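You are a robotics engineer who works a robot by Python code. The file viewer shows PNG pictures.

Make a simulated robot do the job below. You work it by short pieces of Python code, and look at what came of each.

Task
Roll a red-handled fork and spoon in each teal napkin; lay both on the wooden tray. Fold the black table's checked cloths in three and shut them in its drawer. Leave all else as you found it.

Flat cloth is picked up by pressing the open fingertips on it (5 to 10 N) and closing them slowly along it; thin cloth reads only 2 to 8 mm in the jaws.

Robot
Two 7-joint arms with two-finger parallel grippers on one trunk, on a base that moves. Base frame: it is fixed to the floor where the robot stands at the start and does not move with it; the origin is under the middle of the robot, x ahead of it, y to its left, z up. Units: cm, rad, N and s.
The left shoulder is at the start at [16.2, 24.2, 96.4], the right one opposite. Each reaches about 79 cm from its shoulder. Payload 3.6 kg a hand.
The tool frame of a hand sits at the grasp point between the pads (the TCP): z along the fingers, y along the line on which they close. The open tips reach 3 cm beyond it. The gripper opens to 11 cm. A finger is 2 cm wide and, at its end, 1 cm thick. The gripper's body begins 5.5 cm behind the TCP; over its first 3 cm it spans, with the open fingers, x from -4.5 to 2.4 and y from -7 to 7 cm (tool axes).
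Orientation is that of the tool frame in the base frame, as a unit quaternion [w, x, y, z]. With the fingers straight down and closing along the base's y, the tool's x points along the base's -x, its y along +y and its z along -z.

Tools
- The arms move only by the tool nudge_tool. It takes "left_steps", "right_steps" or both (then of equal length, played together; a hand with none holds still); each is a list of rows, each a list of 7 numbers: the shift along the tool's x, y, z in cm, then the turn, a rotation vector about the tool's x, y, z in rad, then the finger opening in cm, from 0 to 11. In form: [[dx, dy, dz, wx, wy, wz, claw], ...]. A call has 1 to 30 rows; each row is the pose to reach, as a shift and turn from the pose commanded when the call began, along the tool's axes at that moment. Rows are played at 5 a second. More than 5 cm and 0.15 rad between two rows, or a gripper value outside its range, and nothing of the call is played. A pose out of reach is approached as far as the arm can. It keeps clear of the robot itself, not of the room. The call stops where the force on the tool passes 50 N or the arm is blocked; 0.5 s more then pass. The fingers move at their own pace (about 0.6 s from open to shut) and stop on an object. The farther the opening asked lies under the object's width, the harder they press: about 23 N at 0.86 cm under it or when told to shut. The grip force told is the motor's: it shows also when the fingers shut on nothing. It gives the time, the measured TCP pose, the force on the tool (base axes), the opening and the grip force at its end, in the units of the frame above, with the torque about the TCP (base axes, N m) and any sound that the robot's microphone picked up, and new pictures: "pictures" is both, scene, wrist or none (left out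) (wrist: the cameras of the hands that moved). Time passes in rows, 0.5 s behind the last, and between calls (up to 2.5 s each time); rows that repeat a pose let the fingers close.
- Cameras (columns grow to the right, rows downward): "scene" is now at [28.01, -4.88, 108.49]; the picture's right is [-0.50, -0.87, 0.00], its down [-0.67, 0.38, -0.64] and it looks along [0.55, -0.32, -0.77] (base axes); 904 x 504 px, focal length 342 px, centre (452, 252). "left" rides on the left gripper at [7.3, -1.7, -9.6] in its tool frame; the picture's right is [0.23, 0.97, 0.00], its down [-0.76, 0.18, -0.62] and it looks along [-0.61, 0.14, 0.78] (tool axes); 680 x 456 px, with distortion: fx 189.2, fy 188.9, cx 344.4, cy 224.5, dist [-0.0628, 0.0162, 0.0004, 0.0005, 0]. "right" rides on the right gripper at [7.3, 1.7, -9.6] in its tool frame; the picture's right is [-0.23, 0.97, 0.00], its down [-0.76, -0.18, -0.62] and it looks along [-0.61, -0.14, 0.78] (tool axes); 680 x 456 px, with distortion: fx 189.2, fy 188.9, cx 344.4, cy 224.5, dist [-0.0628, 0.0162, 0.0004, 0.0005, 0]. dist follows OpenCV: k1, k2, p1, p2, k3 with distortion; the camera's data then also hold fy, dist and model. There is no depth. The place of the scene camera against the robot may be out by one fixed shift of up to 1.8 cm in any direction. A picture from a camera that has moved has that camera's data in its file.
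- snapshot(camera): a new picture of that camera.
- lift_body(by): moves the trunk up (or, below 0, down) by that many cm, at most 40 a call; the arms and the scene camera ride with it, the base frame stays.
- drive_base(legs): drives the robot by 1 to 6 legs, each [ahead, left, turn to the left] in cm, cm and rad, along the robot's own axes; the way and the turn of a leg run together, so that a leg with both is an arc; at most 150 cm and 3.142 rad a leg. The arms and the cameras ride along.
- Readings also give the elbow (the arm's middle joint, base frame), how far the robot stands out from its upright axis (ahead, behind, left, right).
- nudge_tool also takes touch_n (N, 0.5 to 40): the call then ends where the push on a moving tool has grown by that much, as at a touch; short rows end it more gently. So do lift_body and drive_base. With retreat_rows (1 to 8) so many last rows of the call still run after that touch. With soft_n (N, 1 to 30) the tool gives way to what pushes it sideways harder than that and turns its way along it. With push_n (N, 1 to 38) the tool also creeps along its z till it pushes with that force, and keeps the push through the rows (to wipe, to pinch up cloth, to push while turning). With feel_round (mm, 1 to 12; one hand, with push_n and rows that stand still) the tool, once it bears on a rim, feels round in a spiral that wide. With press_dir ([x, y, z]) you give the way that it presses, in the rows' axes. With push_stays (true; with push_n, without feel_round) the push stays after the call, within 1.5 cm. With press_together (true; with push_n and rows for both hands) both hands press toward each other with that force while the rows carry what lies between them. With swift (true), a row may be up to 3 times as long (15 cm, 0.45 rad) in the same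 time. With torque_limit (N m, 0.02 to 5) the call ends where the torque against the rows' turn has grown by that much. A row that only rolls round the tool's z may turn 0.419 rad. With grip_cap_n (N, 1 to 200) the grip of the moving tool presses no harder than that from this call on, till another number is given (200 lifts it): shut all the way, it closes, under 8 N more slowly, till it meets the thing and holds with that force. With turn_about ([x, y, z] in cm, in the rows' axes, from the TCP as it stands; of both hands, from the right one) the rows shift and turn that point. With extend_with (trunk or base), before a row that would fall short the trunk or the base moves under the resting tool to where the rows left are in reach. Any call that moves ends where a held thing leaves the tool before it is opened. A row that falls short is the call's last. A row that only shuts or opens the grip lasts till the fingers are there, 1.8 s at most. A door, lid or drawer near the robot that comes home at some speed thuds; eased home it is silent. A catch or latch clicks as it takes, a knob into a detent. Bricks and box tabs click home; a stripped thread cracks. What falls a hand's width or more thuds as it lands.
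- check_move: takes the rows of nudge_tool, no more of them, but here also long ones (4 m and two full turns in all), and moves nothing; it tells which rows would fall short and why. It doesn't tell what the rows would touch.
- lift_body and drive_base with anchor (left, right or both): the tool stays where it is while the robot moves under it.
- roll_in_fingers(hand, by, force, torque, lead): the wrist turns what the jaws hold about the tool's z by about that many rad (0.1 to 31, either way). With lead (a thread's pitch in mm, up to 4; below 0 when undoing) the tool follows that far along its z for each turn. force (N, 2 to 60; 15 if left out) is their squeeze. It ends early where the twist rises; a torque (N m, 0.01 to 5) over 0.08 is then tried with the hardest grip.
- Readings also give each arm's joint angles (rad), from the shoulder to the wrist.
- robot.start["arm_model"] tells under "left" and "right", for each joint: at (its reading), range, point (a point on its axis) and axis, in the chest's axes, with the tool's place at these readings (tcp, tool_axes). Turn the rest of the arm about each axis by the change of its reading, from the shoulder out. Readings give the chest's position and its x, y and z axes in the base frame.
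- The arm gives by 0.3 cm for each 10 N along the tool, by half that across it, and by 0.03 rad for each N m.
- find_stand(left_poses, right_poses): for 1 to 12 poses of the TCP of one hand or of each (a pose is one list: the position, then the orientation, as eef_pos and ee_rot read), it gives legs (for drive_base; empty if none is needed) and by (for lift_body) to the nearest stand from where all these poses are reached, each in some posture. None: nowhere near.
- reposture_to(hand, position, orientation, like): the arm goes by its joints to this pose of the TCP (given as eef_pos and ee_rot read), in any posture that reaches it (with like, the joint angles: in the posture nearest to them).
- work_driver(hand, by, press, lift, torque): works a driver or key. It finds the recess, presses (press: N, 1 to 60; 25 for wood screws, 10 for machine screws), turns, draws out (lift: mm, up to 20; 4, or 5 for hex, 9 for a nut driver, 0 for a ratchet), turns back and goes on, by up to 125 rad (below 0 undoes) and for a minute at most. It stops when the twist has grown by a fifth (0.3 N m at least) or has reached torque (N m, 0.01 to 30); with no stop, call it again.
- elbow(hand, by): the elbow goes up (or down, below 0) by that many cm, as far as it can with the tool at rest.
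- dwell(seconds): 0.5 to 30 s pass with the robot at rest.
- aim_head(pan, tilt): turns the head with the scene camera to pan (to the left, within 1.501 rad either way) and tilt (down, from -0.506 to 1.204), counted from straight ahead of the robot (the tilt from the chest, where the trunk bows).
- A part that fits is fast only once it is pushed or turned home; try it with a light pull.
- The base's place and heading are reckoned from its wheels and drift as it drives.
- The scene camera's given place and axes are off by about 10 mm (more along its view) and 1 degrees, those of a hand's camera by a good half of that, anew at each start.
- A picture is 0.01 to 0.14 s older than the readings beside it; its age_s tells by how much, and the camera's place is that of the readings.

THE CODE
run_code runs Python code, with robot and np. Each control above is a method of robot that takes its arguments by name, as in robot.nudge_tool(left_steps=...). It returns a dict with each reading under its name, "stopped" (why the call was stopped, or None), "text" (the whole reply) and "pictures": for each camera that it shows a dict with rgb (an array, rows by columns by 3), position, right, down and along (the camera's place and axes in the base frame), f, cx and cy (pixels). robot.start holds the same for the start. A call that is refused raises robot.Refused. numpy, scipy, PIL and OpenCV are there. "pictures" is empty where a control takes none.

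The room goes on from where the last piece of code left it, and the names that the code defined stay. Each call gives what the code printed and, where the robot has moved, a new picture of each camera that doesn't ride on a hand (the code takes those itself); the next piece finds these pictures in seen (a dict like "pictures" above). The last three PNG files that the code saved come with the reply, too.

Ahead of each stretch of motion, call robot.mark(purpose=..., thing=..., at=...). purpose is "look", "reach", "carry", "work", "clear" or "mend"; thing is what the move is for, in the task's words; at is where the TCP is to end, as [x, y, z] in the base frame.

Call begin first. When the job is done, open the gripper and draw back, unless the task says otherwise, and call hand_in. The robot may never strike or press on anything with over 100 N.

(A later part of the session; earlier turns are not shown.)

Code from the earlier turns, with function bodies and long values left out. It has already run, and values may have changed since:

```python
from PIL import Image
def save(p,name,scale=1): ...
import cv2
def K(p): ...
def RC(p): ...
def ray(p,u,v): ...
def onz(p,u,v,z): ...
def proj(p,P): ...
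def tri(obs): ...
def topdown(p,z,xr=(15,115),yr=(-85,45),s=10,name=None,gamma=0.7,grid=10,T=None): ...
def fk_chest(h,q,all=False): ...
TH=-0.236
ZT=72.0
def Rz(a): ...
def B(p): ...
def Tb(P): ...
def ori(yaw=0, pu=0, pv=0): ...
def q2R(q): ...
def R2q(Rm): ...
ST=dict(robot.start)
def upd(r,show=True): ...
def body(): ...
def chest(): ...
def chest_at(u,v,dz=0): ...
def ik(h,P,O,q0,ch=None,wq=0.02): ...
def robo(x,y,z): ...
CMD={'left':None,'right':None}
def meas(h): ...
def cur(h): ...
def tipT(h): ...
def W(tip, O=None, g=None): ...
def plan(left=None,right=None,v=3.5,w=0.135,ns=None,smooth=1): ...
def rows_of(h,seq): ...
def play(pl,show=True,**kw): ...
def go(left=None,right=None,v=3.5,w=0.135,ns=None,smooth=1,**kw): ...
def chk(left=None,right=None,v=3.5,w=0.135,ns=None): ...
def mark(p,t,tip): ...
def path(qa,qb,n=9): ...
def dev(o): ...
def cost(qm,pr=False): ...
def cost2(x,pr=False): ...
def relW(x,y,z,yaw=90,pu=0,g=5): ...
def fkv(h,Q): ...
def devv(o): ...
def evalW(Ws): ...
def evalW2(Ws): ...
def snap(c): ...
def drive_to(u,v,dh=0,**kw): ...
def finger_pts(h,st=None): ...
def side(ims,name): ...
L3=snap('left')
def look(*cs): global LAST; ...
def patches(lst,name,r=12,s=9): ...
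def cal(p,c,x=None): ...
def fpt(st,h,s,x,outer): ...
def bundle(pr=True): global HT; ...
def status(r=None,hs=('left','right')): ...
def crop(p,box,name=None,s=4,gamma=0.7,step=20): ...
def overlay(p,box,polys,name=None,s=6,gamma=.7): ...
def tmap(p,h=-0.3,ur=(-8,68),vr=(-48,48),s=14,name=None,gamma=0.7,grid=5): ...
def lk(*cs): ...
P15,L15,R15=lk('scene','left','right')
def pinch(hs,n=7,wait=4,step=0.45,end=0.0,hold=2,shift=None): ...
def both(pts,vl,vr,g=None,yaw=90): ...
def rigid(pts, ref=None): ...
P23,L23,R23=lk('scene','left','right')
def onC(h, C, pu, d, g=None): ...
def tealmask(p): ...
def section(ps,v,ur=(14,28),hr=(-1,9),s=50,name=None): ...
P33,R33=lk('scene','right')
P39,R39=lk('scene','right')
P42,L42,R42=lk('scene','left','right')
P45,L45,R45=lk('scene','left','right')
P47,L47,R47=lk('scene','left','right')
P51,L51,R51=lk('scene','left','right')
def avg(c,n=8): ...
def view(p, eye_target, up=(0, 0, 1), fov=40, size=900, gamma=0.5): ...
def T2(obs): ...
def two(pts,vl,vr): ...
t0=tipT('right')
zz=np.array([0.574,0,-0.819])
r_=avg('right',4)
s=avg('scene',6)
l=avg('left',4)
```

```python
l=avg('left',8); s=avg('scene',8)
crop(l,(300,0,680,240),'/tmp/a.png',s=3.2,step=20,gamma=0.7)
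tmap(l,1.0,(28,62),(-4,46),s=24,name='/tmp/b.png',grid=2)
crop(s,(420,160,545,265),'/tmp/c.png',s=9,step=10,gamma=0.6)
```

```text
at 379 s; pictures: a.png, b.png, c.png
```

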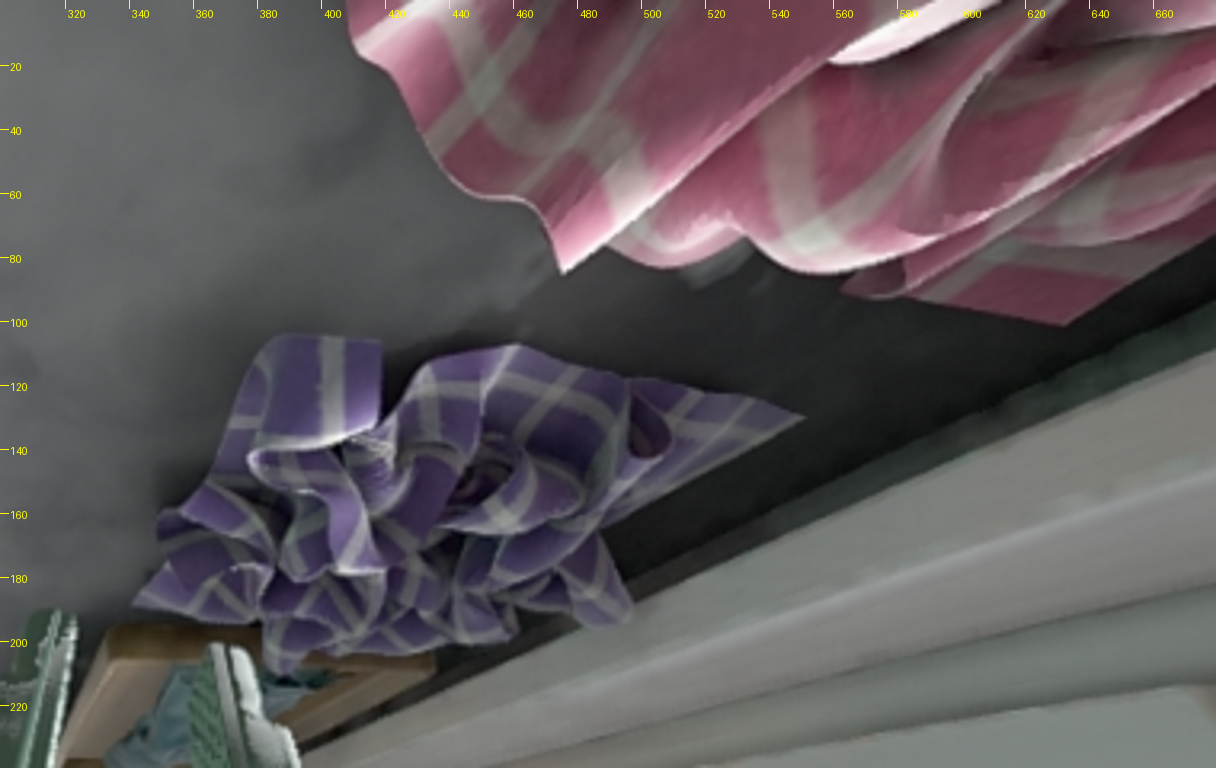

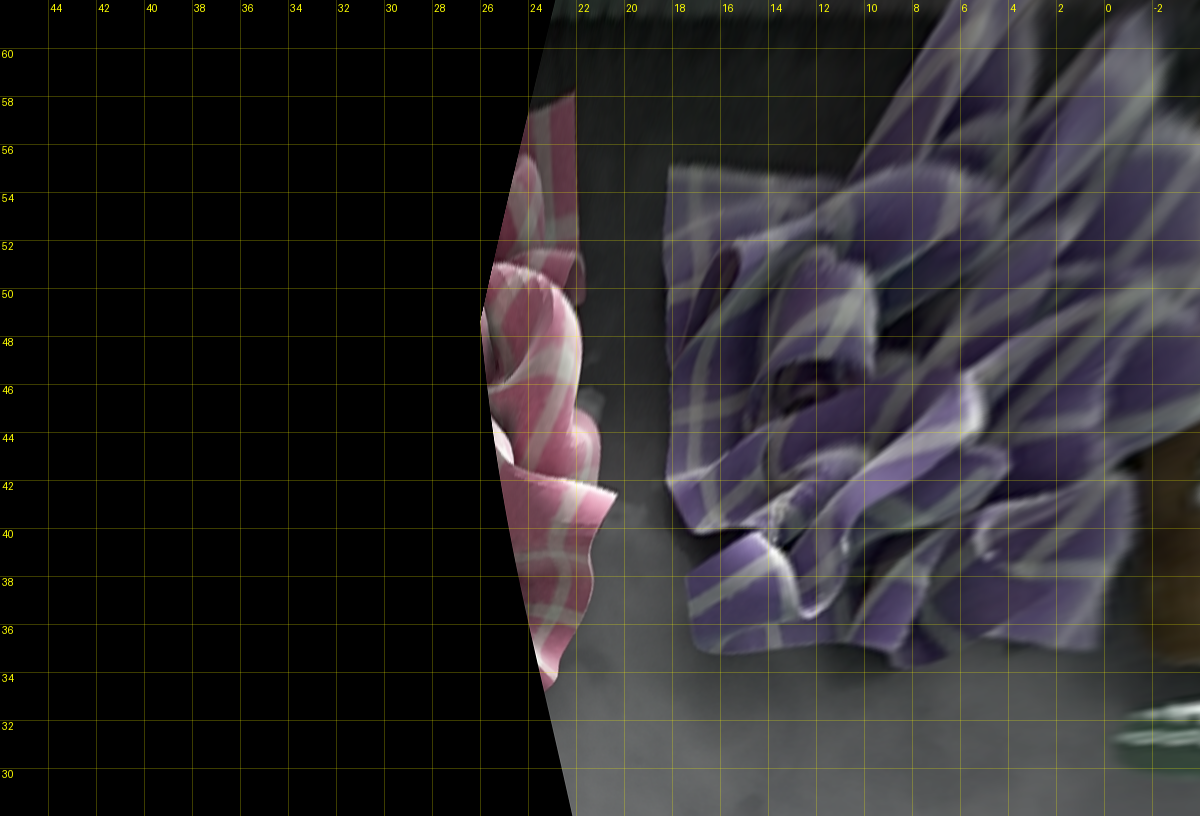

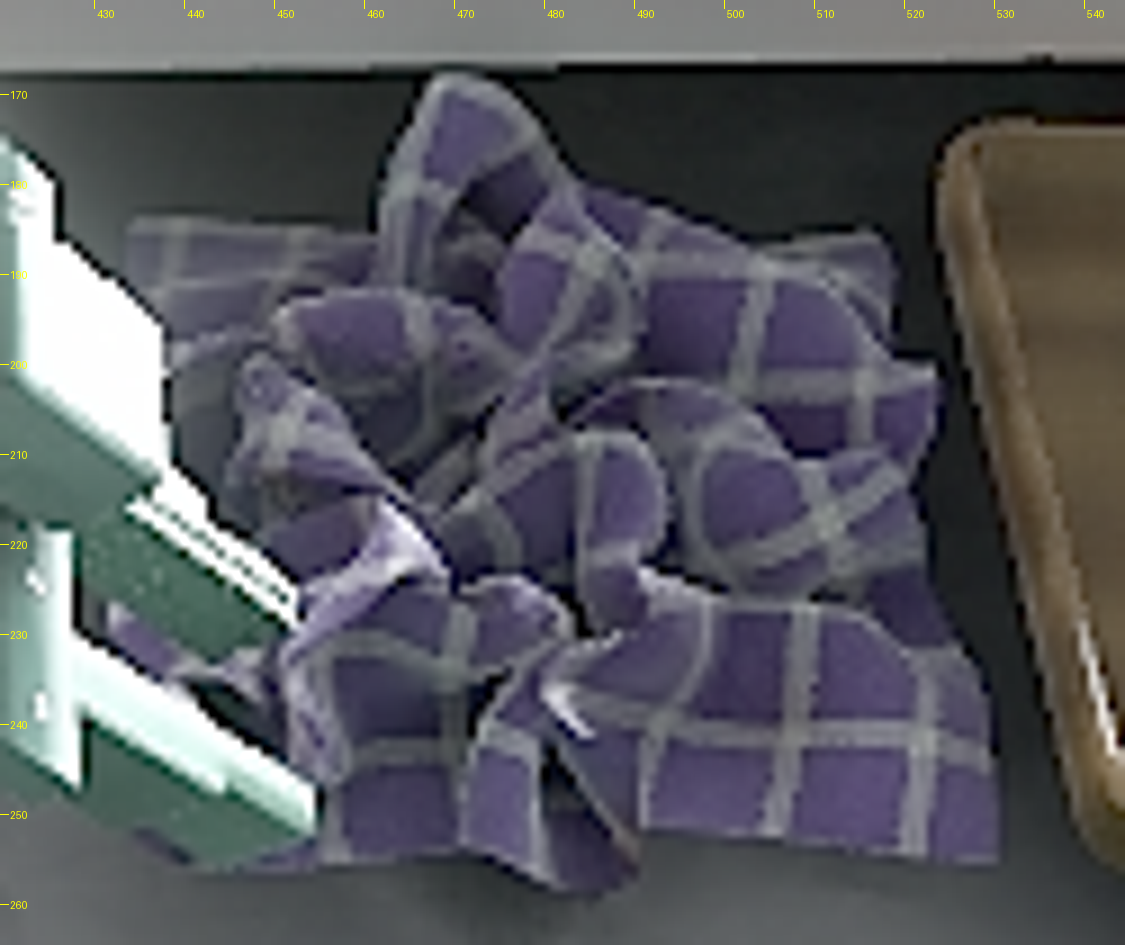

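```python
for k,v_ in list(globals().items()):
    if isinstance(v_,dict) and 'rgb' in v_ and 'position' in v_:
        print(k,v_['rgb'].shape,Tb(v_['position']).round(0),v_.get('st',{}).get('clock'))
```

```text
p (456, 680, 3) [ 31. -22.  29.] 16.7
S (504, 904, 3) [-19.  21.  36.] 0.0
L (456, 680, 3) [-20.  22.  26.] 0.0
R (456, 680, 3) [-13. -30.  21.] 0.0
s (504, 904, 3) [-4. 15. 51.] 378.9
P1 (504, 904, 3) [-27.  19.  52.] None
P2 (504, 904, 3) [-27.  19.  52.] None
P3 (504, 904, 3) [-4. 16. 52.] 16.7
L3 (456, 680, 3) [11. 57. 30.] 16.7
R3 (456, 680, 3) [ 31. -22.  29.] 16.7
P4 (504, 904, 3) [-4. 16. 52.] 20.0
R4 (456, 680, 3) [ 27. -10.  17.] 20.0
R5 (456, 680, 3) [ 27. -11.  12.] 23.2
R6 (456, 680, 3) [ 28. -11.  12.] 24.0
P7 (504, 904, 3) [-4. 16. 52.] 27.1
R7 (456, 680, 3) [18. 17. 14.] 27.1
R8 (456, 680, 3) [19. 17. 15.] 30.6
P9 (504, 904, 3) [-4. 15. 51.] 33.1
R9 (456, 680, 3) [ 3. -8. 15.] 33.1
P10 (504, 904, 3) [-4. 15. 51.] 39.0
R10 (456, 680, 3) [19. 17. 14.] 39.0
P11 (504, 904, 3) [-4. 15. 51.] 45.5
L11 (456, 680, 3) [25. 41. 14.] 45.5
R11 (456, 680, 3) [26. 12. 14.] 45.5
P12 (504, 904, 3) [-4. 15. 51.] 50.6
L12 (456, 680, 3) [25. 41. 12.] 50.6
R12 (456, 680, 3) [26. 12. 12.] 50.6
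P13 (504, 904, 3) [-4. 15. 51.] 53.7
L13 (456, 680, 3) [10. 41. 11.] 53.7
R13 (456, 680, 3) [10. 12. 11.] 53.7
P14 (504, 904, 3) [-4. 15. 51.] 56.0
L14 (456, 680, 3) [ 6. 41. 14.] 56.0
R14 (456, 680, 3) [ 7. 12. 14.] 56.0
P15 (504, 904, 3) [-4. 15. 51.] 58.9
L15 (456, 680, 3) [-3. 37. 14.] 58.9
R15 (456, 680, 3) [-3. 16. 13.] 58.9
P16 (504, 904, 3) [-4. 15. 51.] 62.4
L16 (456, 680, 3) [-3. 36. 13.] 62.4
R16 (456, 680, 3) [-3. 17. 12.] 62.4
P17 (504, 904, 3) [-4. 15. 51.] 69.8
L17 (456, 680, 3) [-3. 36. 13.] 69.8
R17 (456, 680, 3) [-3. 18. 12.] 69.8
P18 (504, 904, 3) [-4. 15. 51.] 74.8
L18 (456, 680, 3) [22. 36. 14.] 74.8
R18 (456, 680, 3) [22. 18. 13.] 74.8
P19 (504, 904, 3) [-4. 15. 51.] 78.2
L19 (456, 680, 3) [19. 49. 21.] 78.2
R19 (456, 680, 3) [22.  7. 19.] 78.2
L20 (456, 680, 3) [19. 42. 13.] 80.2
R20 (456, 680, 3) [22. 15. 12.] 80.2
P21 (504, 904, 3) [-4. 15. 51.] 84.1
L21 (456, 680, 3) [19. 42. 13.] 84.1
R21 (456, 680, 3) [22. 15. 12.] 84.1
P22 (504, 904, 3) [-4. 15. 51.] 86.2
L22 (456, 680, 3) [ 9. 41. 21.] 86.2
R22 (456, 680, 3) [10. 14. 20.] 86.2
P23 (504, 904, 3) [-4. 15. 51.] 89.5
L23 (456, 680, 3) [24. 41. 13.] 89.5
R23 (456, 680, 3) [25. 14. 13.] 89.5
P24 (504, 904, 3) [-4. 15. 51.] 92.1
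L24 (456, 680, 3) [13. 41.  8.] 92.1
R24 (456, 680, 3) [14. 14.  8.] 92.1
P25 (504, 904, 3) [-4. 15. 51.] 96.3
L25 (456, 680, 3) [25. 37. 14.] 96.3
R25 (456, 680, 3) [11. 11.  9.] 96.3
P26 (504, 904, 3) [-4. 15. 51.] 98.6
L26 (456, 680, 3) [25. 37. 14.] 98.6
R26 (456, 680, 3) [11. 11.  9.] 98.6
P27 (504, 904, 3) [-4. 15. 51.] 102.7
L27 (456, 680, 3) [10. 37.  8.] 102.7
R27 (456, 680, 3) [28. 12. 16.] 102.7
P28 (504, 904, 3) [-4. 15. 51.] 106.5
L28 (456, 680, 3) [ 8. 44. 17.] 106.5
R28 (456, 680, 3) [19. 13. 17.] 106.5
R29 (456, 680, 3) [18. 14. 12.] 111.2
P30 (504, 904, 3) [-4. 15. 51.] 115.9
R30 (456, 680, 3) [ 37. -29.  17.] 115.9
P31 (504, 904, 3) [-4. 15. 51.] 118.5
R31 (456, 680, 3) [ 44. -29.  12.] 118.5
R32 (456, 680, 3) [ 41. -29.  17.] 120.2
P33 (504, 904, 3) [-4. 15. 51.] 123.1
R33 (456, 680, 3) [ 9. -9. 15.] 123.1
R34 (456, 680, 3) [ 19. -32.  16.] 131.1
P35 (504, 904, 3) [-4. 15. 51.] 133.2
R35 (456, 680, 3) [18. -7. 14.] 133.2
R36 (456, 680, 3) [ 19. -32.  15.] 138.1
R37 (456, 680, 3) [ 20. -32.  13.] 139.5
P38 (504, 904, 3) [-4. 15. 51.] 142.5
R38 (456, 680, 3) [ 15. -22.  13.] 142.5
P39 (504, 904, 3) [-4. 15. 51.] 148.3
R39 (456, 680, 3) [16. 16. 12.] 148.3
P40 (504, 904, 3) [-4. 15. 51.] 151.2
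L40 (456, 680, 3) [26. 24. 14.] 151.2
R40 (456, 680, 3) [22. -5. 14.] 151.2
P41 (504, 904, 3) [-4. 15. 51.] 156.5
L41 (456, 680, 3) [27. 24. 13.] 156.5
R41 (456, 680, 3) [23. -5. 12.] 156.5
P42 (504, 904, 3) [-4. 15. 51.] 158.2
L42 (456, 680, 3) [26. 28. 13.] 158.2
R42 (456, 680, 3) [27. -1. 12.] 158.2
P43 (504, 904, 3) [-4. 15. 51.] 161.1
P44 (504, 904, 3) [-4. 15. 51.] 163.5
L44 (456, 680, 3) [ 7. 28. 14.] 163.5
R44 (456, 680, 3) [ 9. -1. 14.] 163.5
P45 (504, 904, 3) [-4. 15. 51.] 165.4
L45 (456, 680, 3) [ 5. 30. 14.] 165.4
R45 (456, 680, 3) [ 6. -3. 13.] 165.4
P46 (504, 904, 3) [-4. 15. 51.] 176.1
L46 (456, 680, 3) [ 5. 30. 13.] 176.1
R46 (456, 680, 3) [ 6. -3. 12.] 176.1
P47 (504, 904, 3) [-4. 15. 51.] 180.4
L47 (456, 680, 3) [29. 30. 14.] 180.4
R47 (456, 680, 3) [29. -3. 14.] 180.4
P48 (504, 904, 3) [-4. 15. 51.] 183.3
L48 (456, 680, 3) [21. 27. 18.] 183.3
R48 (456, 680, 3) [21. -0. 17.] 183.3
L49 (456, 680, 3) [21. 26. 13.] 192.7
R49 (456, 680, 3) [21. -1. 12.] 192.7
P50 (504, 904, 3) [-4. 15. 51.] 194.8
L50 (456, 680, 3) [ 9. 26. 22.] 194.8
R50 (456, 680, 3) [10. -0. 22.] 194.8
P51 (504, 904, 3) [-4. 15. 51.] 199.5
L51 (456, 680, 3) [25. 26. 13.] 199.5
R51 (456, 680, 3) [26. -0. 13.] 199.5
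P52 (504, 904, 3) [-4. 15. 51.] 203.1
L52 (456, 680, 3) [13. 26.  9.] 203.1
R52 (456, 680, 3) [29.  0. 13.] 203.1
P53 (504, 904, 3) [-4. 15. 51.] 209.6
L53 (456, 680, 3) [17. 36. 20.] 209.6
R53 (456, 680, 3) [12.  0.  8.] 209.6
P54 (504, 904, 3) [-4. 15. 51.] 213.3
L54 (456, 680, 3) [14. 46. 21.] 213.3
R54 (456, 680, 3) [22.  6. 19.] 213.3
P55 (504, 904, 3) [-4. 15. 51.] 218.6
R55 (456, 680, 3) [23.  8. 12.] 218.6
P56 (504, 904, 3) [-4. 15. 51.] 220.1
L56 (456, 680, 3) [14. 46. 21.] 220.1
R56 (456, 680, 3) [21.  6. 20.] 220.1
L57 (456, 680, 3) [22. 44.  6.] 222.5
A (456, 680, 3) [22. 36.  6.] 226.2
P58 (504, 904, 3) [-4. 15. 51.] 232.3
R58 (456, 680, 3) [ 30. -24.  20.] 232.3
P59 (504, 904, 3) [-4. 15. 51.] 237.0
R59 (456, 680, 3) [ 39. -24.  13.] 237.0
R60 (456, 680, 3) [ 37. -24.  19.] 238.6
P61 (504, 904, 3) [-4. 15. 51.] 240.0
R61 (456, 680, 3) [ 25. -19.  23.] 240.0
R62 (456, 680, 3) [ 39. -25.  15.] 242.1
P63 (504, 904, 3) [-4. 15. 51.] 243.9
R63 (456, 680, 3) [ 40. -25.  13.] 243.9
P64 (504, 904, 3) [-4. 15. 51.] 247.5
R64 (456, 680, 3) [ 37. -23.  21.] 247.5
P65 (504, 904, 3) [-4. 15. 51.] 254.8
L65 (456, 680, 3) [20. 22. 20.] 254.8
R65 (456, 680, 3) [ 21. -24.  19.] 254.8
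P66 (504, 904, 3) [-4. 15. 51.] 260.8
L66 (456, 680, 3) [21. 11. 13.] 260.8
R66 (456, 680, 3) [ 23. -22.  12.] 260.8
l (456, 680, 3) [28. 28. 15.] 378.9
r_ (456, 680, 3) [ 28. -21.  22.] 378.9
at 379 s; pictures: none, as the robot has not moved
```

```python
Ps=[v_ for k,v_ in globals().items() if k.startswith('P') and isinstance(v_,dict) and 'rgb' in v_ and v_['rgb'].shape[0]==504 and np.linalg.norm(Tb(v_['position'])-Tb(s['position']))<0.6]
print(len(Ps),np.ptp([Tb(p['position']) for p in Ps],axis=0))
M=dict(s); M['rgb']=np.median([p['rgb'] for p in Ps],0)
crop(M,(420,160,545,268),'/tmp/a.png',s=9,step=10,gamma=0.6)
crop(M,(298,170,425,278),'/tmp/b.png',s=9,step=10,gamma=0.6)
def vw(p,t,fov=30): 
    return view(p,t,fov)
```

```text
48 [0.23 0.06 0.19]
at 379 s; pictures: a.png, b.png
```

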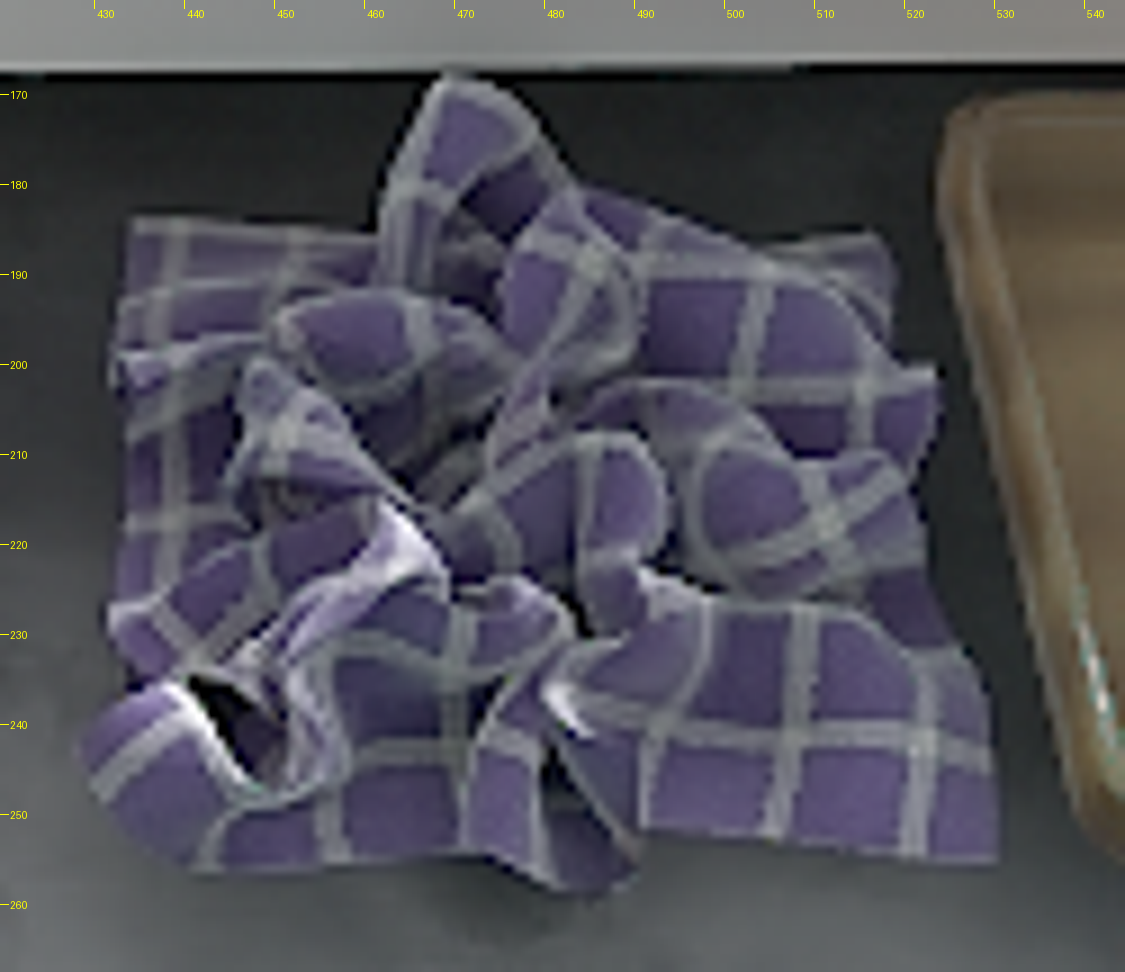

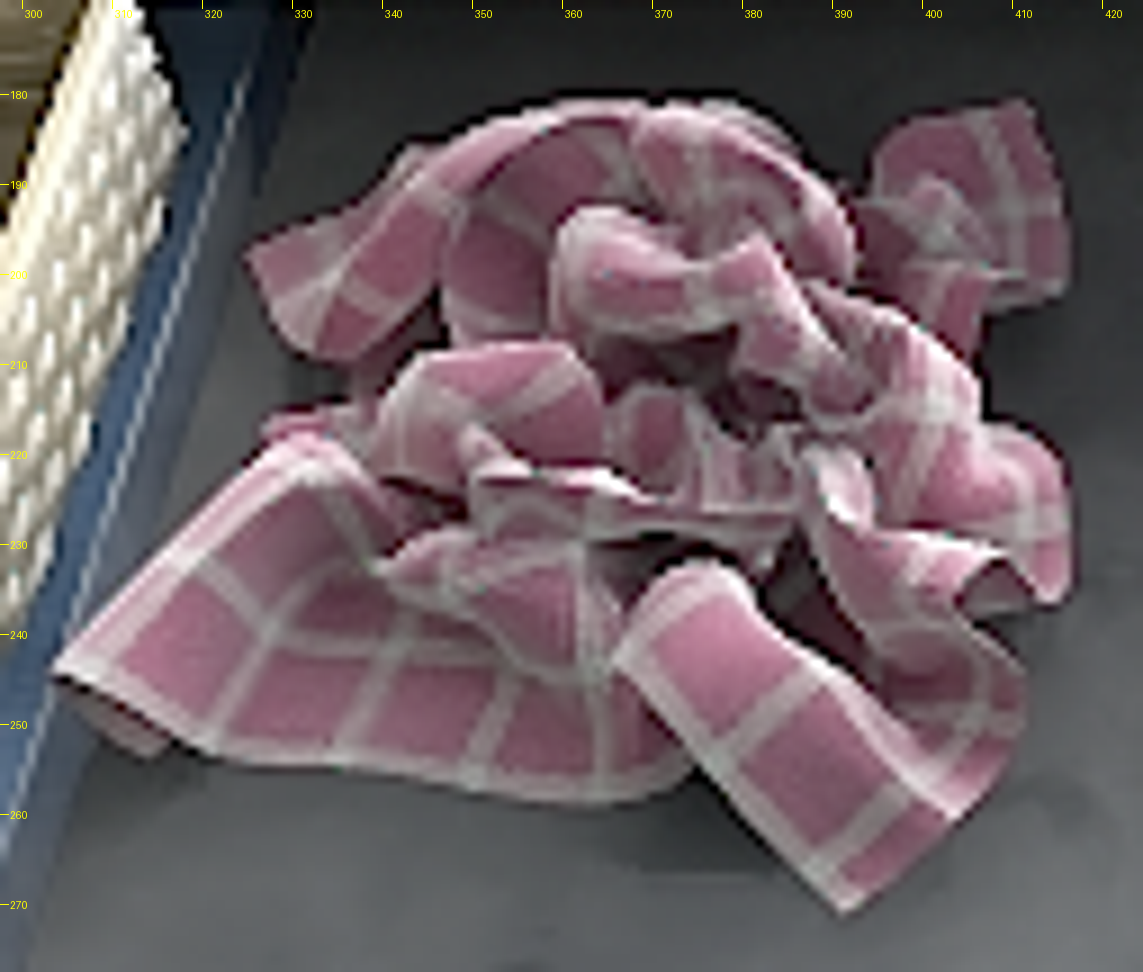

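```python
print('corner',T2([(M,428,242),(l,418,106)]))
print('stripe end',T2([(M,430,248),(l,403,105)]))
print('left edge top',T2([(M,438,235.5),(l,418,129)]))
print('stripe top',T2([(M,440,237),(l,404,135)]))
print('bend',T2([(M,441,256),(l,378,117)]))
print('near right',T2([(M,530,255),(l,342,188)]))
ims=[view(p,(37,15,1),fov=fv,size=560,gamma=0.65) for p,fv in [(l,40),(L42,40),(L51,40),(R39,30),(L47,40),(R23,45)]]
side(ims[:3],'/tmp/a.png'); side(ims[3:],'/tmp/b.png')
```

```text
corner (array([36.5, 18.8,  2.5]), [0.28, 0.28])
stripe end (array([35.4, 18.4,  2.1]), [0.34, 0.34])
left edge top (array([37.7, 17. ,  2.9]), [0.26, 0.26])
stripe top (array([36.5, 16.5,  3.5]), [0.09, 0.09])
bend (array([34.2, 16.3,  1.4]), [0.44, 0.44])
near right (array([35.1, -0.3,  0.3]), [0.37, 0.37])
at 379 s; pictures: a.png, b.png
```

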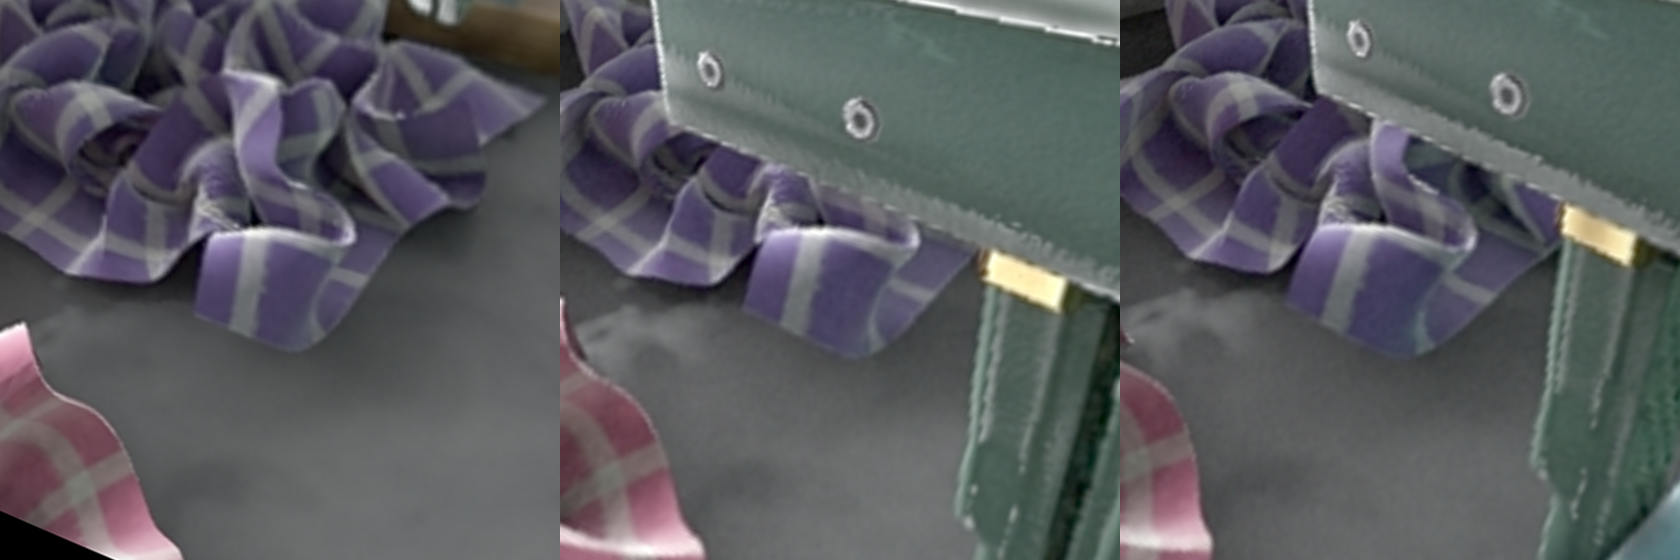

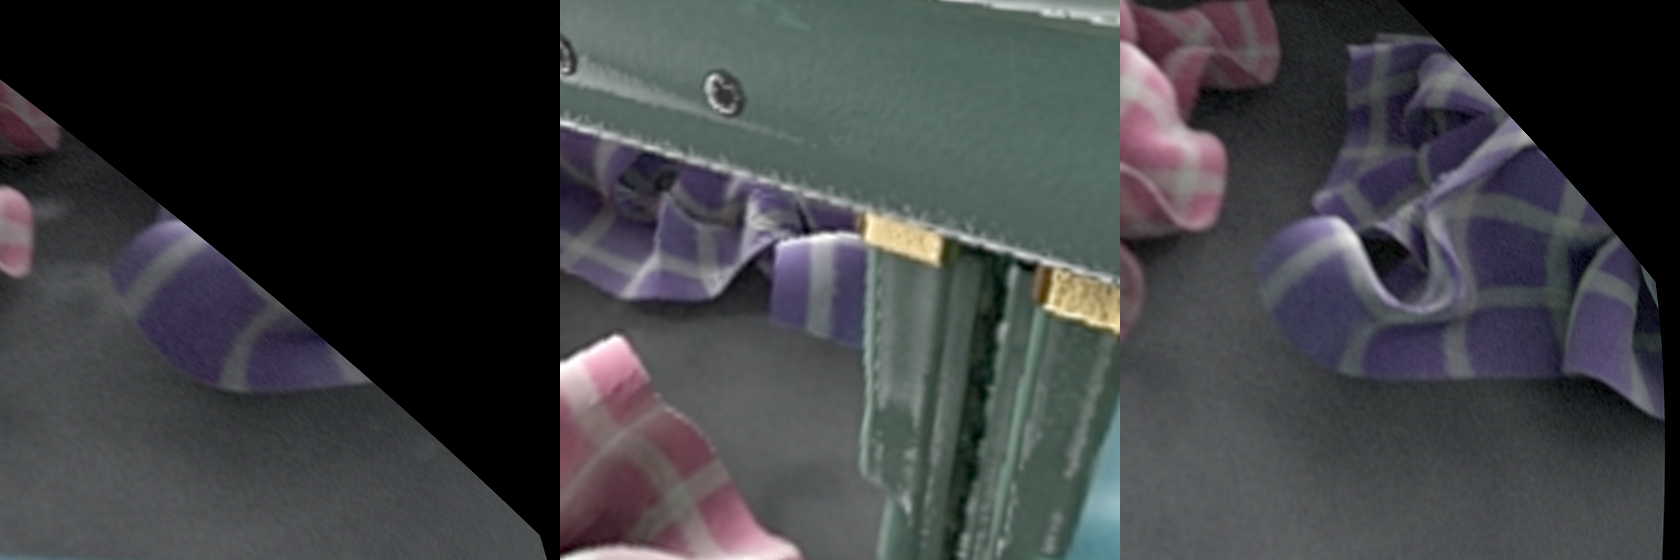

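```python
body()
print({k:ST[k] for k in ST if 'stands' in k or 'chest' in k or 'robot' in k or 'trunk' in k})
def full(p,s=1.0): return crop(p,(0,0,680,456),s=s,step=40,gamma=0.7)
side([full(L15),full(R15)],'/tmp/a.png'); side([full(L3),full(R33)],'/tmp/b.png'); side([full(L45),full(R45)],'/tmp/c.png')
```

```text
base uv [-24.95  15.89] rel heading -0.0030000000000000027 chest [-17.1   15.74  40.15] axes [[0.9483, -0.2357, -0.2126], [0.2412, 0.9705, 0.0002], [0.2063, -0.0515, 0.9771]] travel [-23.5, 52.8] out [62.0, 30.0, 38.0, 54.0] head [0.0, 0.92]
{'trunk travel left (down, up)': [-23.5, 52.8], 'robot x, y, heading': [20.86, -8.22, -0.239], 'stands out': [62.0, 30.0, 38.0, 54.0], 'chest position': [28.45, -10.2, 112.15], 'chest axes': [[0.9483, -0.2357, -0.2126], [0.2412, 0.9705, 0.0002], [0.2063, -0.0515, 0.9771]]}
at 379 s; pictures: a.png, b.png, c.png
```

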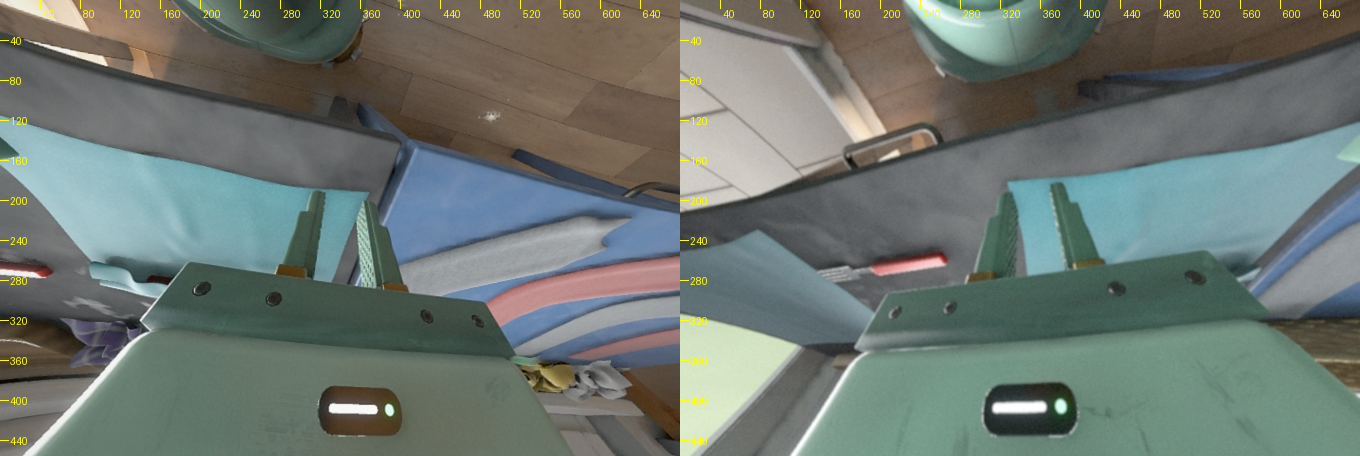

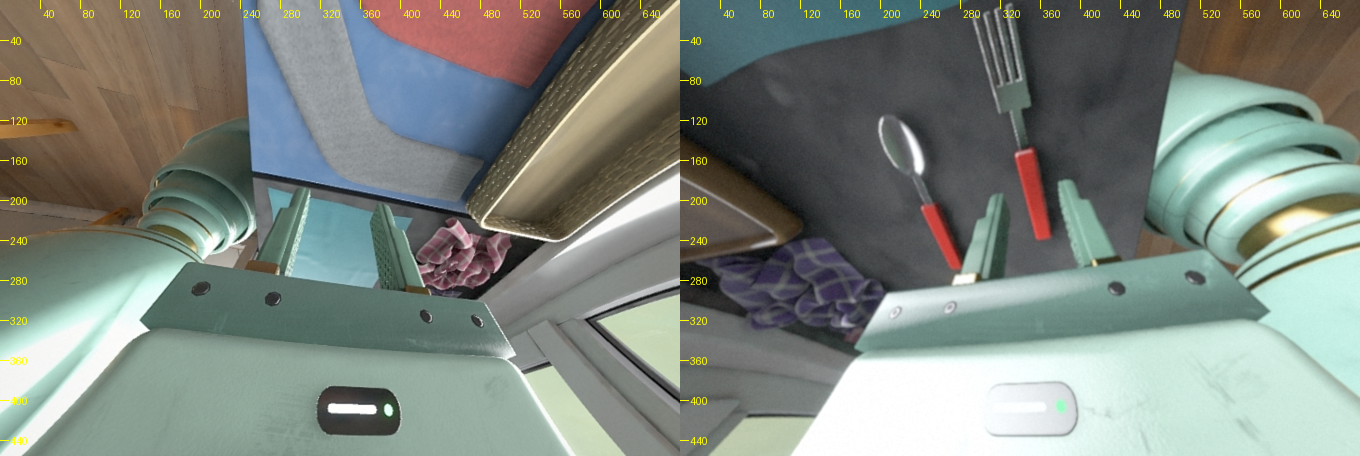

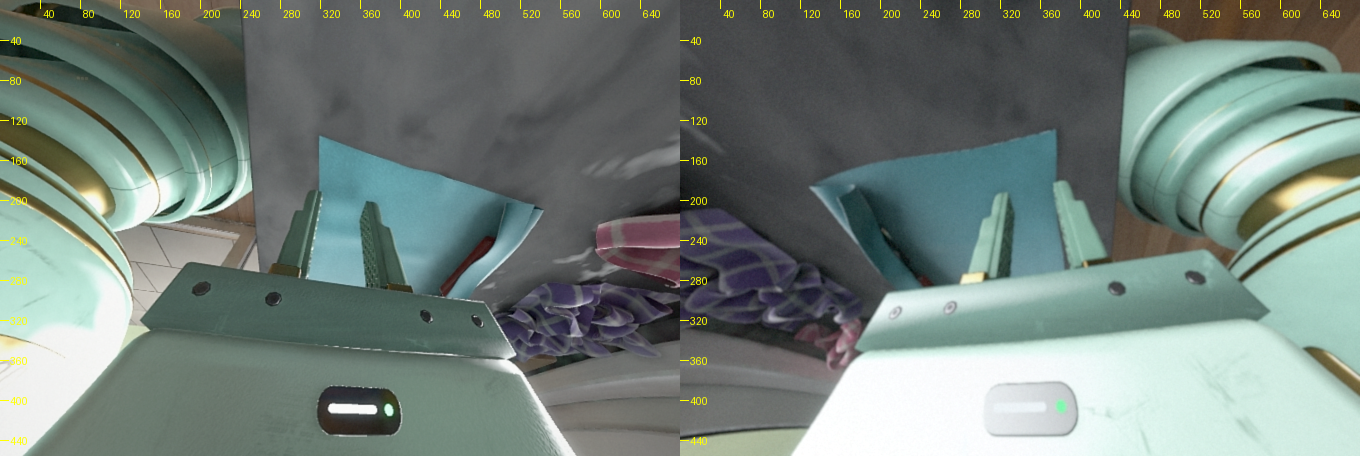

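```python
def plane_v(p,v,ur,hr,s=8,gamma=0.7,grid=5):
    us=np.arange(ur[0],ur[1],1/s); hs=np.arange(hr[1],hr[0],-1/s); U,H=np.meshgrid(us,hs)
    P=(Rz(TH)@np.stack([U.ravel(),np.full(U.size,v),H.ravel()])).T+B([0,0,0])
    uv=proj(p,P).astype('float32'); a=((np.array(p['rgb'],float)/255).clip(0,1)**gamma*255).astype('float32')
    im=Image.fromarray(cv2.remap(a,uv[:,0].reshape(U.shape),uv[:,1].reshape(U.shape),cv2.INTER_CUBIC).clip(0,255).astype('uint8'))
    from PIL import ImageDraw; d=ImageDraw.Draw(im)
    for u in range(int(np.ceil(ur[0]/grid)*grid),int(ur[1]),grid): d.line([((u-ur[0])*s,0),((u-ur[0])*s,im.height)],fill=(255,255,0)); d.text(((u-ur[0])*s+2,2),str(u),fill=(255,0,0))
    for h in range(int(np.ceil(hr[0]/grid)*grid),int(hr[1]),grid): d.line([(0,(hr[1]-h)*s),(im.width,(hr[1]-h)*s)],fill=(255,255,0)); d.text((2,(hr[1]-h)*s+2),str(h),fill=(255,0,0))
    return im
side([plane_v(L3,15.9,(-50,5),(-60,30),s=9),plane_v(R33,15.9,(-50,5),(-60,30),s=9),plane_v(L45,15.9,(-50,5),(-60,30),s=9)],'/tmp/a.png')
```

```text
at 379 s; pictures: a.png
```

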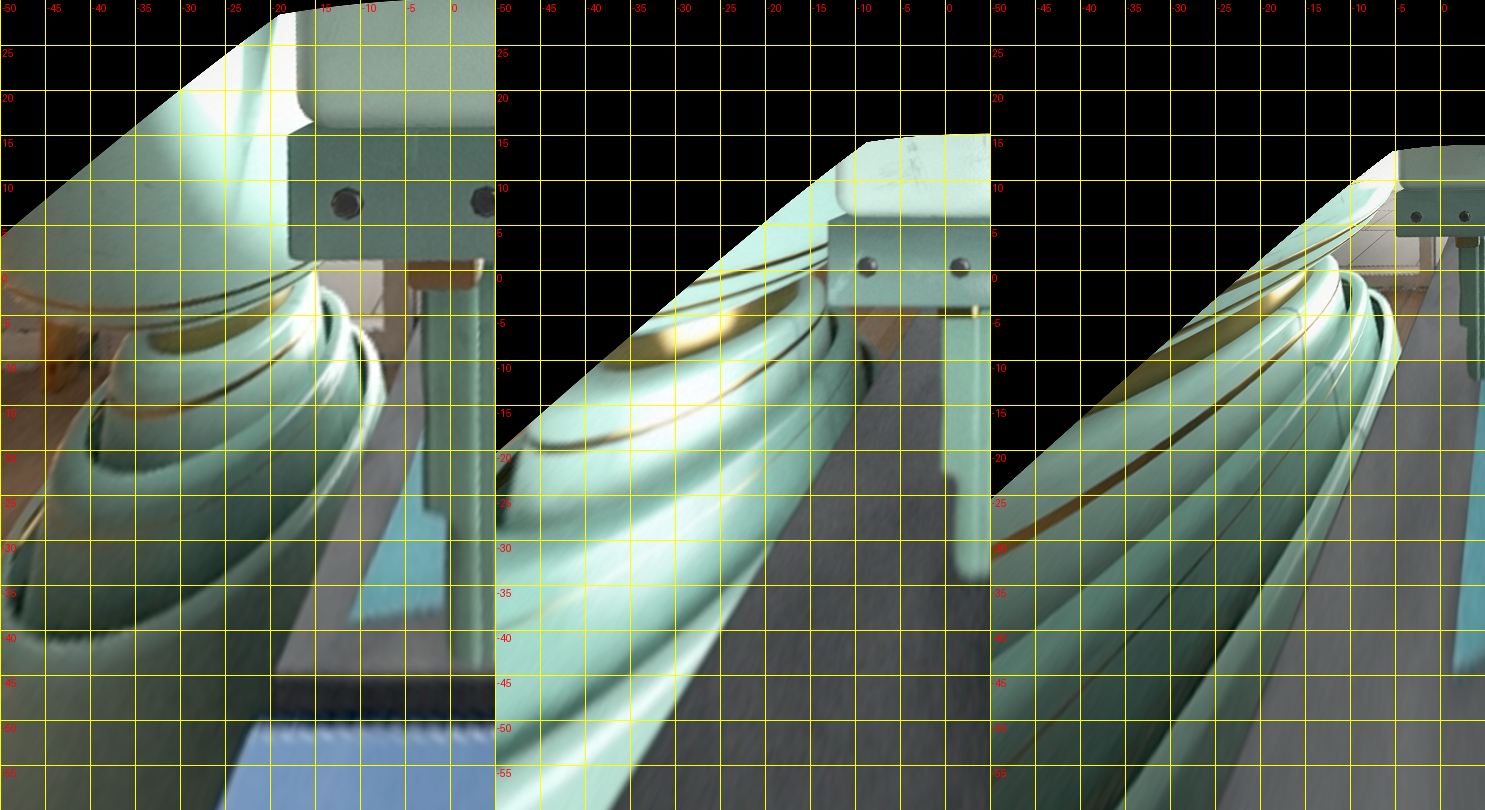

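```python
mark('reach','purple checked cloth (near corners)',(36.8,17,1.6))
Lw=[W((33.5,16.5,9),ori(-120,8,-18),3.6),W((36.3,17.2,6.5),ori(-156,0,0),3.8)]
Rw=[W((35.5,-5,9.5),ori(90,12),3.4),W((37.3,1.3,5),ori(90,0),3.4)]
chk(Lw,Rw)
go(left=Lw,right=Rw,v=2.5)
l=avg('left',6); r_=avg('right',6)
crop(l,(240,80,460,290),'/tmp/a.png',s=5,step=10,gamma=0.7); crop(r_,(230,80,450,290),'/tmp/b.png',s=5,step=10,gamma=0.6)
```

```text
11 rows: every row is in reach
t 381.7 stopped: None
  l tip [36.25 17.21  6.26] z [-0.    0.01 -1.  ] x [0.91 0.4  0.  ] F [ 0.29 -0.34  0.3 ] w 3.65 gf 0.1 elb [13. 35. 28.] q [ 1.3 -0.1 -1.   0.8  1.5 -2.  -1.3]
  r tip [37.38  1.28  5.03] z [-0.  0. -1.] x [ 0. -1. -0.] F [ 0.17 -0.27 -0.3 ] w 3.33 gf 0.1 elb [ 13. -14.  27.] q [ 1.3  0.2 -1.1  1.   1.6 -2.  -0.3]
at 382 s; pictures: scene, a.png, b.png
```

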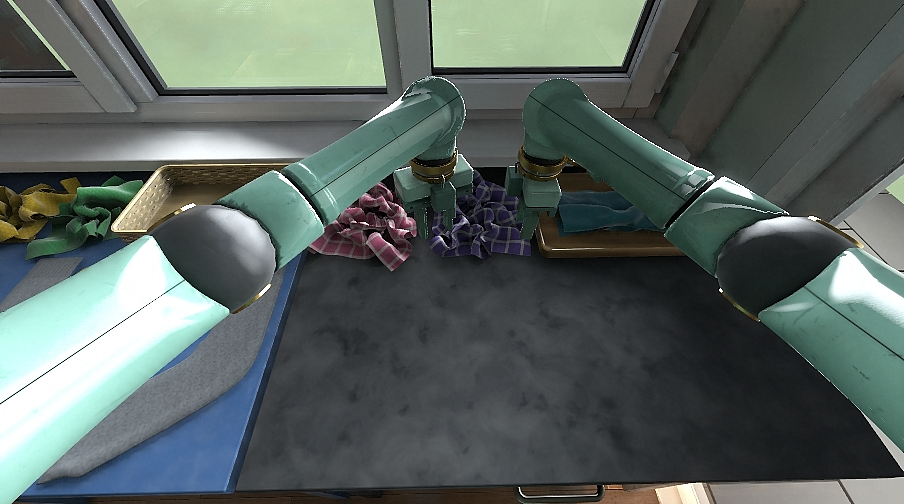

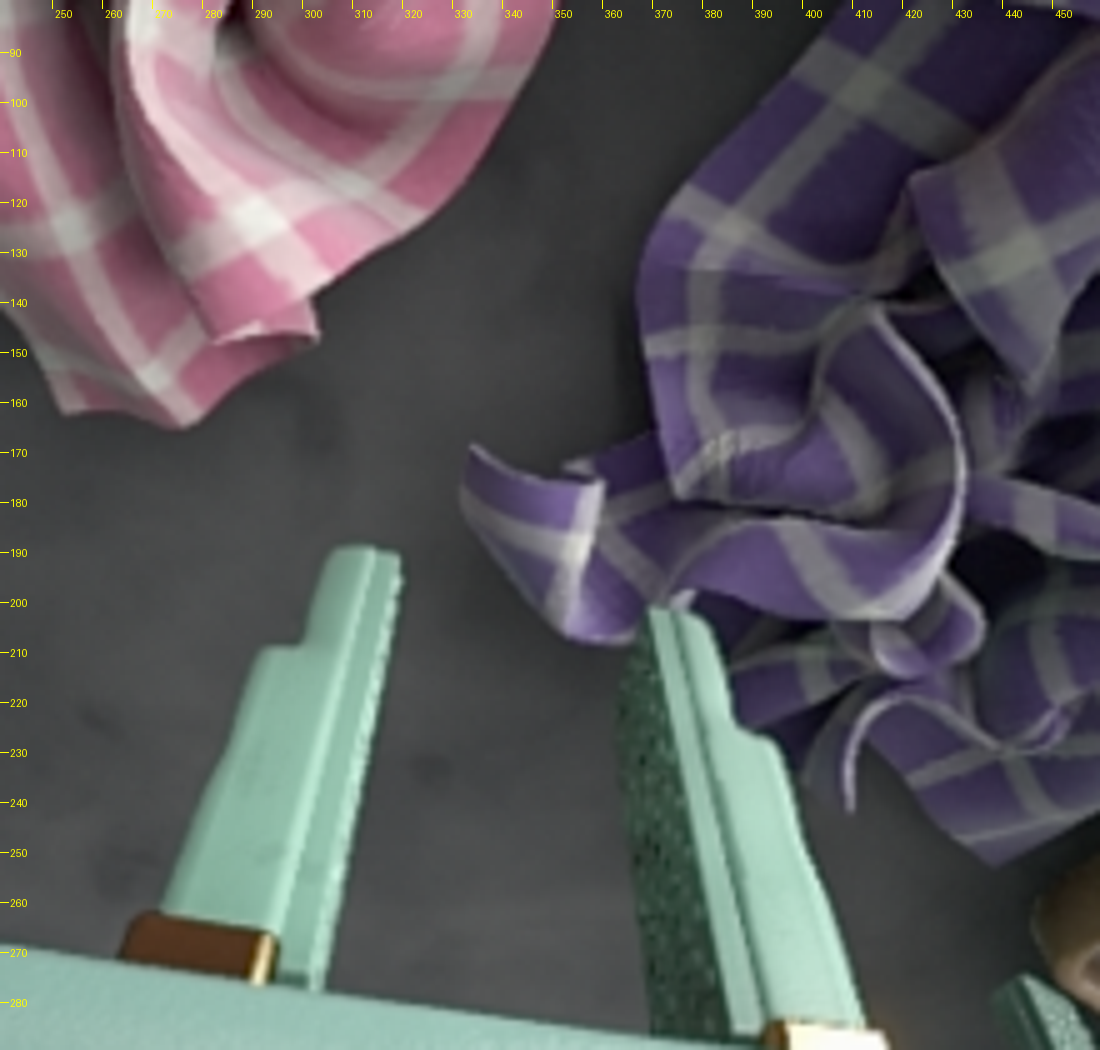

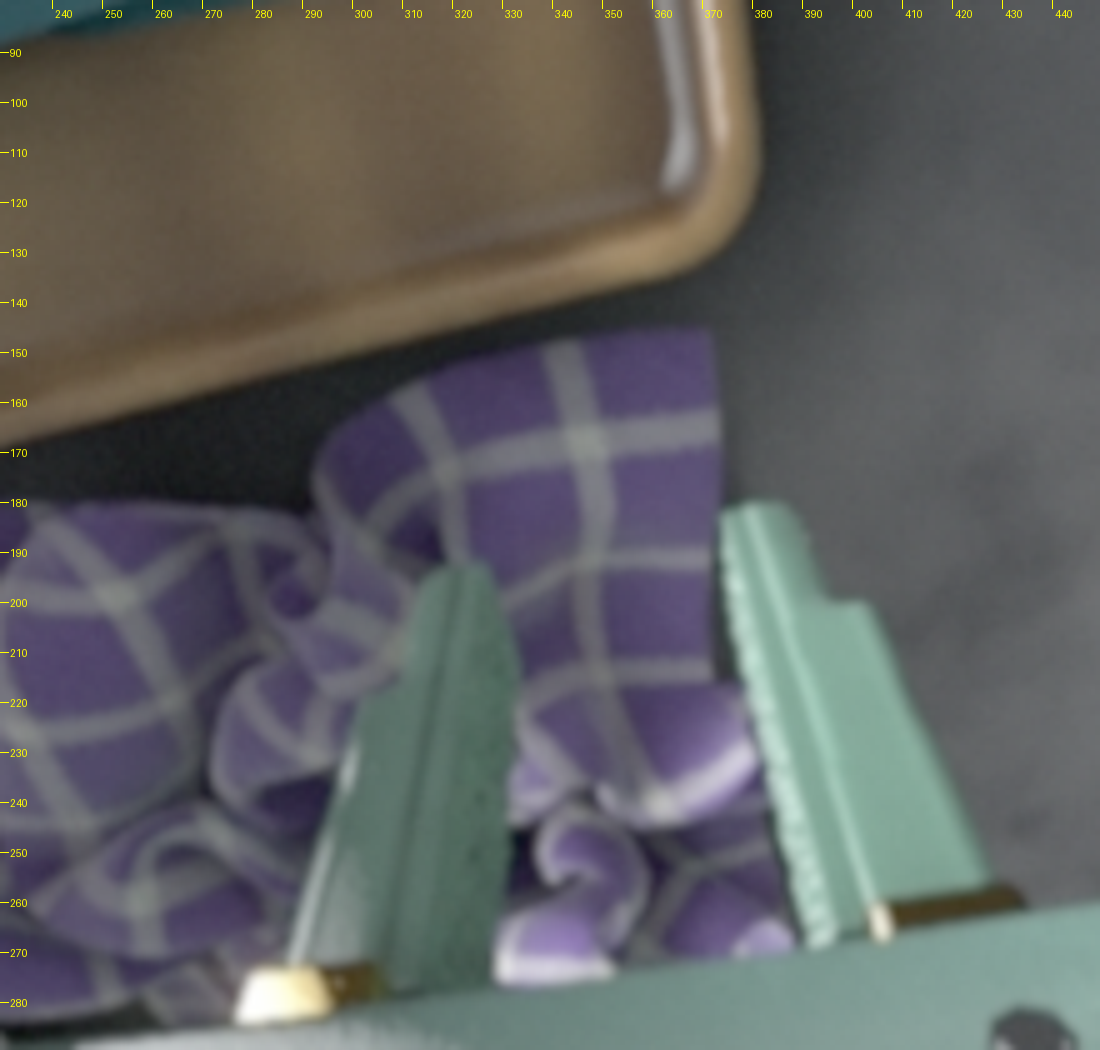

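```python
print('corner',T2([(M,428,242),(l,334,169)]))
print('stripe end',T2([(M,430,248),(l,332,179)]))
print('ridge end',T2([(M,438,235),(l,359,176)]))
print('ridge cross',T2([(M,440,237.5),(l,356,188)]))
print('ridge 2',T2([(M,448,247.5),(l,354,205)]))
print('other fold',T2([(M,441,234.5),(l,375,178)]),T2([(M,432,228),(l,372,120)]))
print('R corner',T2([(M,530,255),(r_,372,145)]),'stripe',T2([(M,521,254.5),(r_,373,164)]),'cross',T2([(M,522,241.5),(r_,346,167)]),'cross2',T2([(M,522,231.5),(r_,318,174)]))
for px in [(372,145),(373,164),(371,191)]: print(Tb(onz(r_,*px,ZT+0)))
```

```text
corner (array([36.8, 18.7,  1.7]), [0.12, 0.12])
stripe end (array([35.7, 18.3,  1.3]), [0.19, 0.19])
ridge end (array([37.9, 16.8,  2.5]), [0.2, 0.2])
ridge cross (array([36.9, 16.4,  2.9]), [0.2, 0.2])
ridge 2 (array([35.1, 15. ,  2.2]), [0.11, 0.11])
other fold (array([38.4, 15.9,  2.4]), [0.62, 0.62]) (array([41.9, 18.3, -0. ]), [0.06, 0.06])
R corner (array([35.1, -0.5, -0.4]), [0.11, 0.11]) stripe (array([35.2,  1.3, -0.3]), [0.07, 0.07]) cross (array([37.8,  0.8,  0.3]), [0.14, 0.14]) cross2 (array([40.3,  0.6,  0.6]), [0.05, 0.05])
[35.05 -0.68  0.  ]
[35.19  1.06  0.  ]
[35.75  3.85  0.  ]
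at 382 s; pictures: none, as the robot has not moved
```

```python
go(left=[W((36.1,16.9,4),ori(-153),4.0),W((36.1,16.9,1.2))],right=[W((37.45,1.2,3),None,3.4),W((37.45,1.2,0.3))],v=1.1,show=False)
l=avg('left',3); a1=crop(l,(260,120,440,280),s=3.8,step=20)
go(left=[W(None,None,0),W(None,None,0)],ns=[5,1],smooth=0,show=False)
pinch(['right'],wait=3,step=0.45,n=7.5)
l=avg('left',3); r_=avg('right',3)
side([a1,crop(l,(260,120,440,280),s=3.8,step=20)],'/tmp/a.png'); crop(r_,(260,120,440,280),'/tmp/b.png',s=3.8,step=20,gamma=0.6)
```

```text
t 390.4 stopped: None
  l tip [36.02 16.98  1.02] z [-0.  0. -1.] x [0.89 0.45 0.  ] F [ 0.24 -0.15  0.2 ] w 0.2 gf 17.9 elb [13. 33. 27.] q [ 1.3 -0.1 -1.   0.7  1.4 -1.8 -1.4]
  r tip [37.61  1.23 -0.14] z [-0.  0. -1.] x [ 0. -1. -0.] F [0.  0.  7.6] w 0.17 gf 23.0 elb [ 12. -12.  25.] q [ 1.3  0.2 -1.1  0.9  1.5 -1.8 -0.4]
  extra {'left_mean force': [0.13, -0.11, 0.31], 'right_mean force': [-0.01, -0.2, 6.76]}
at 390 s; pictures: scene, a.png, b.png
```

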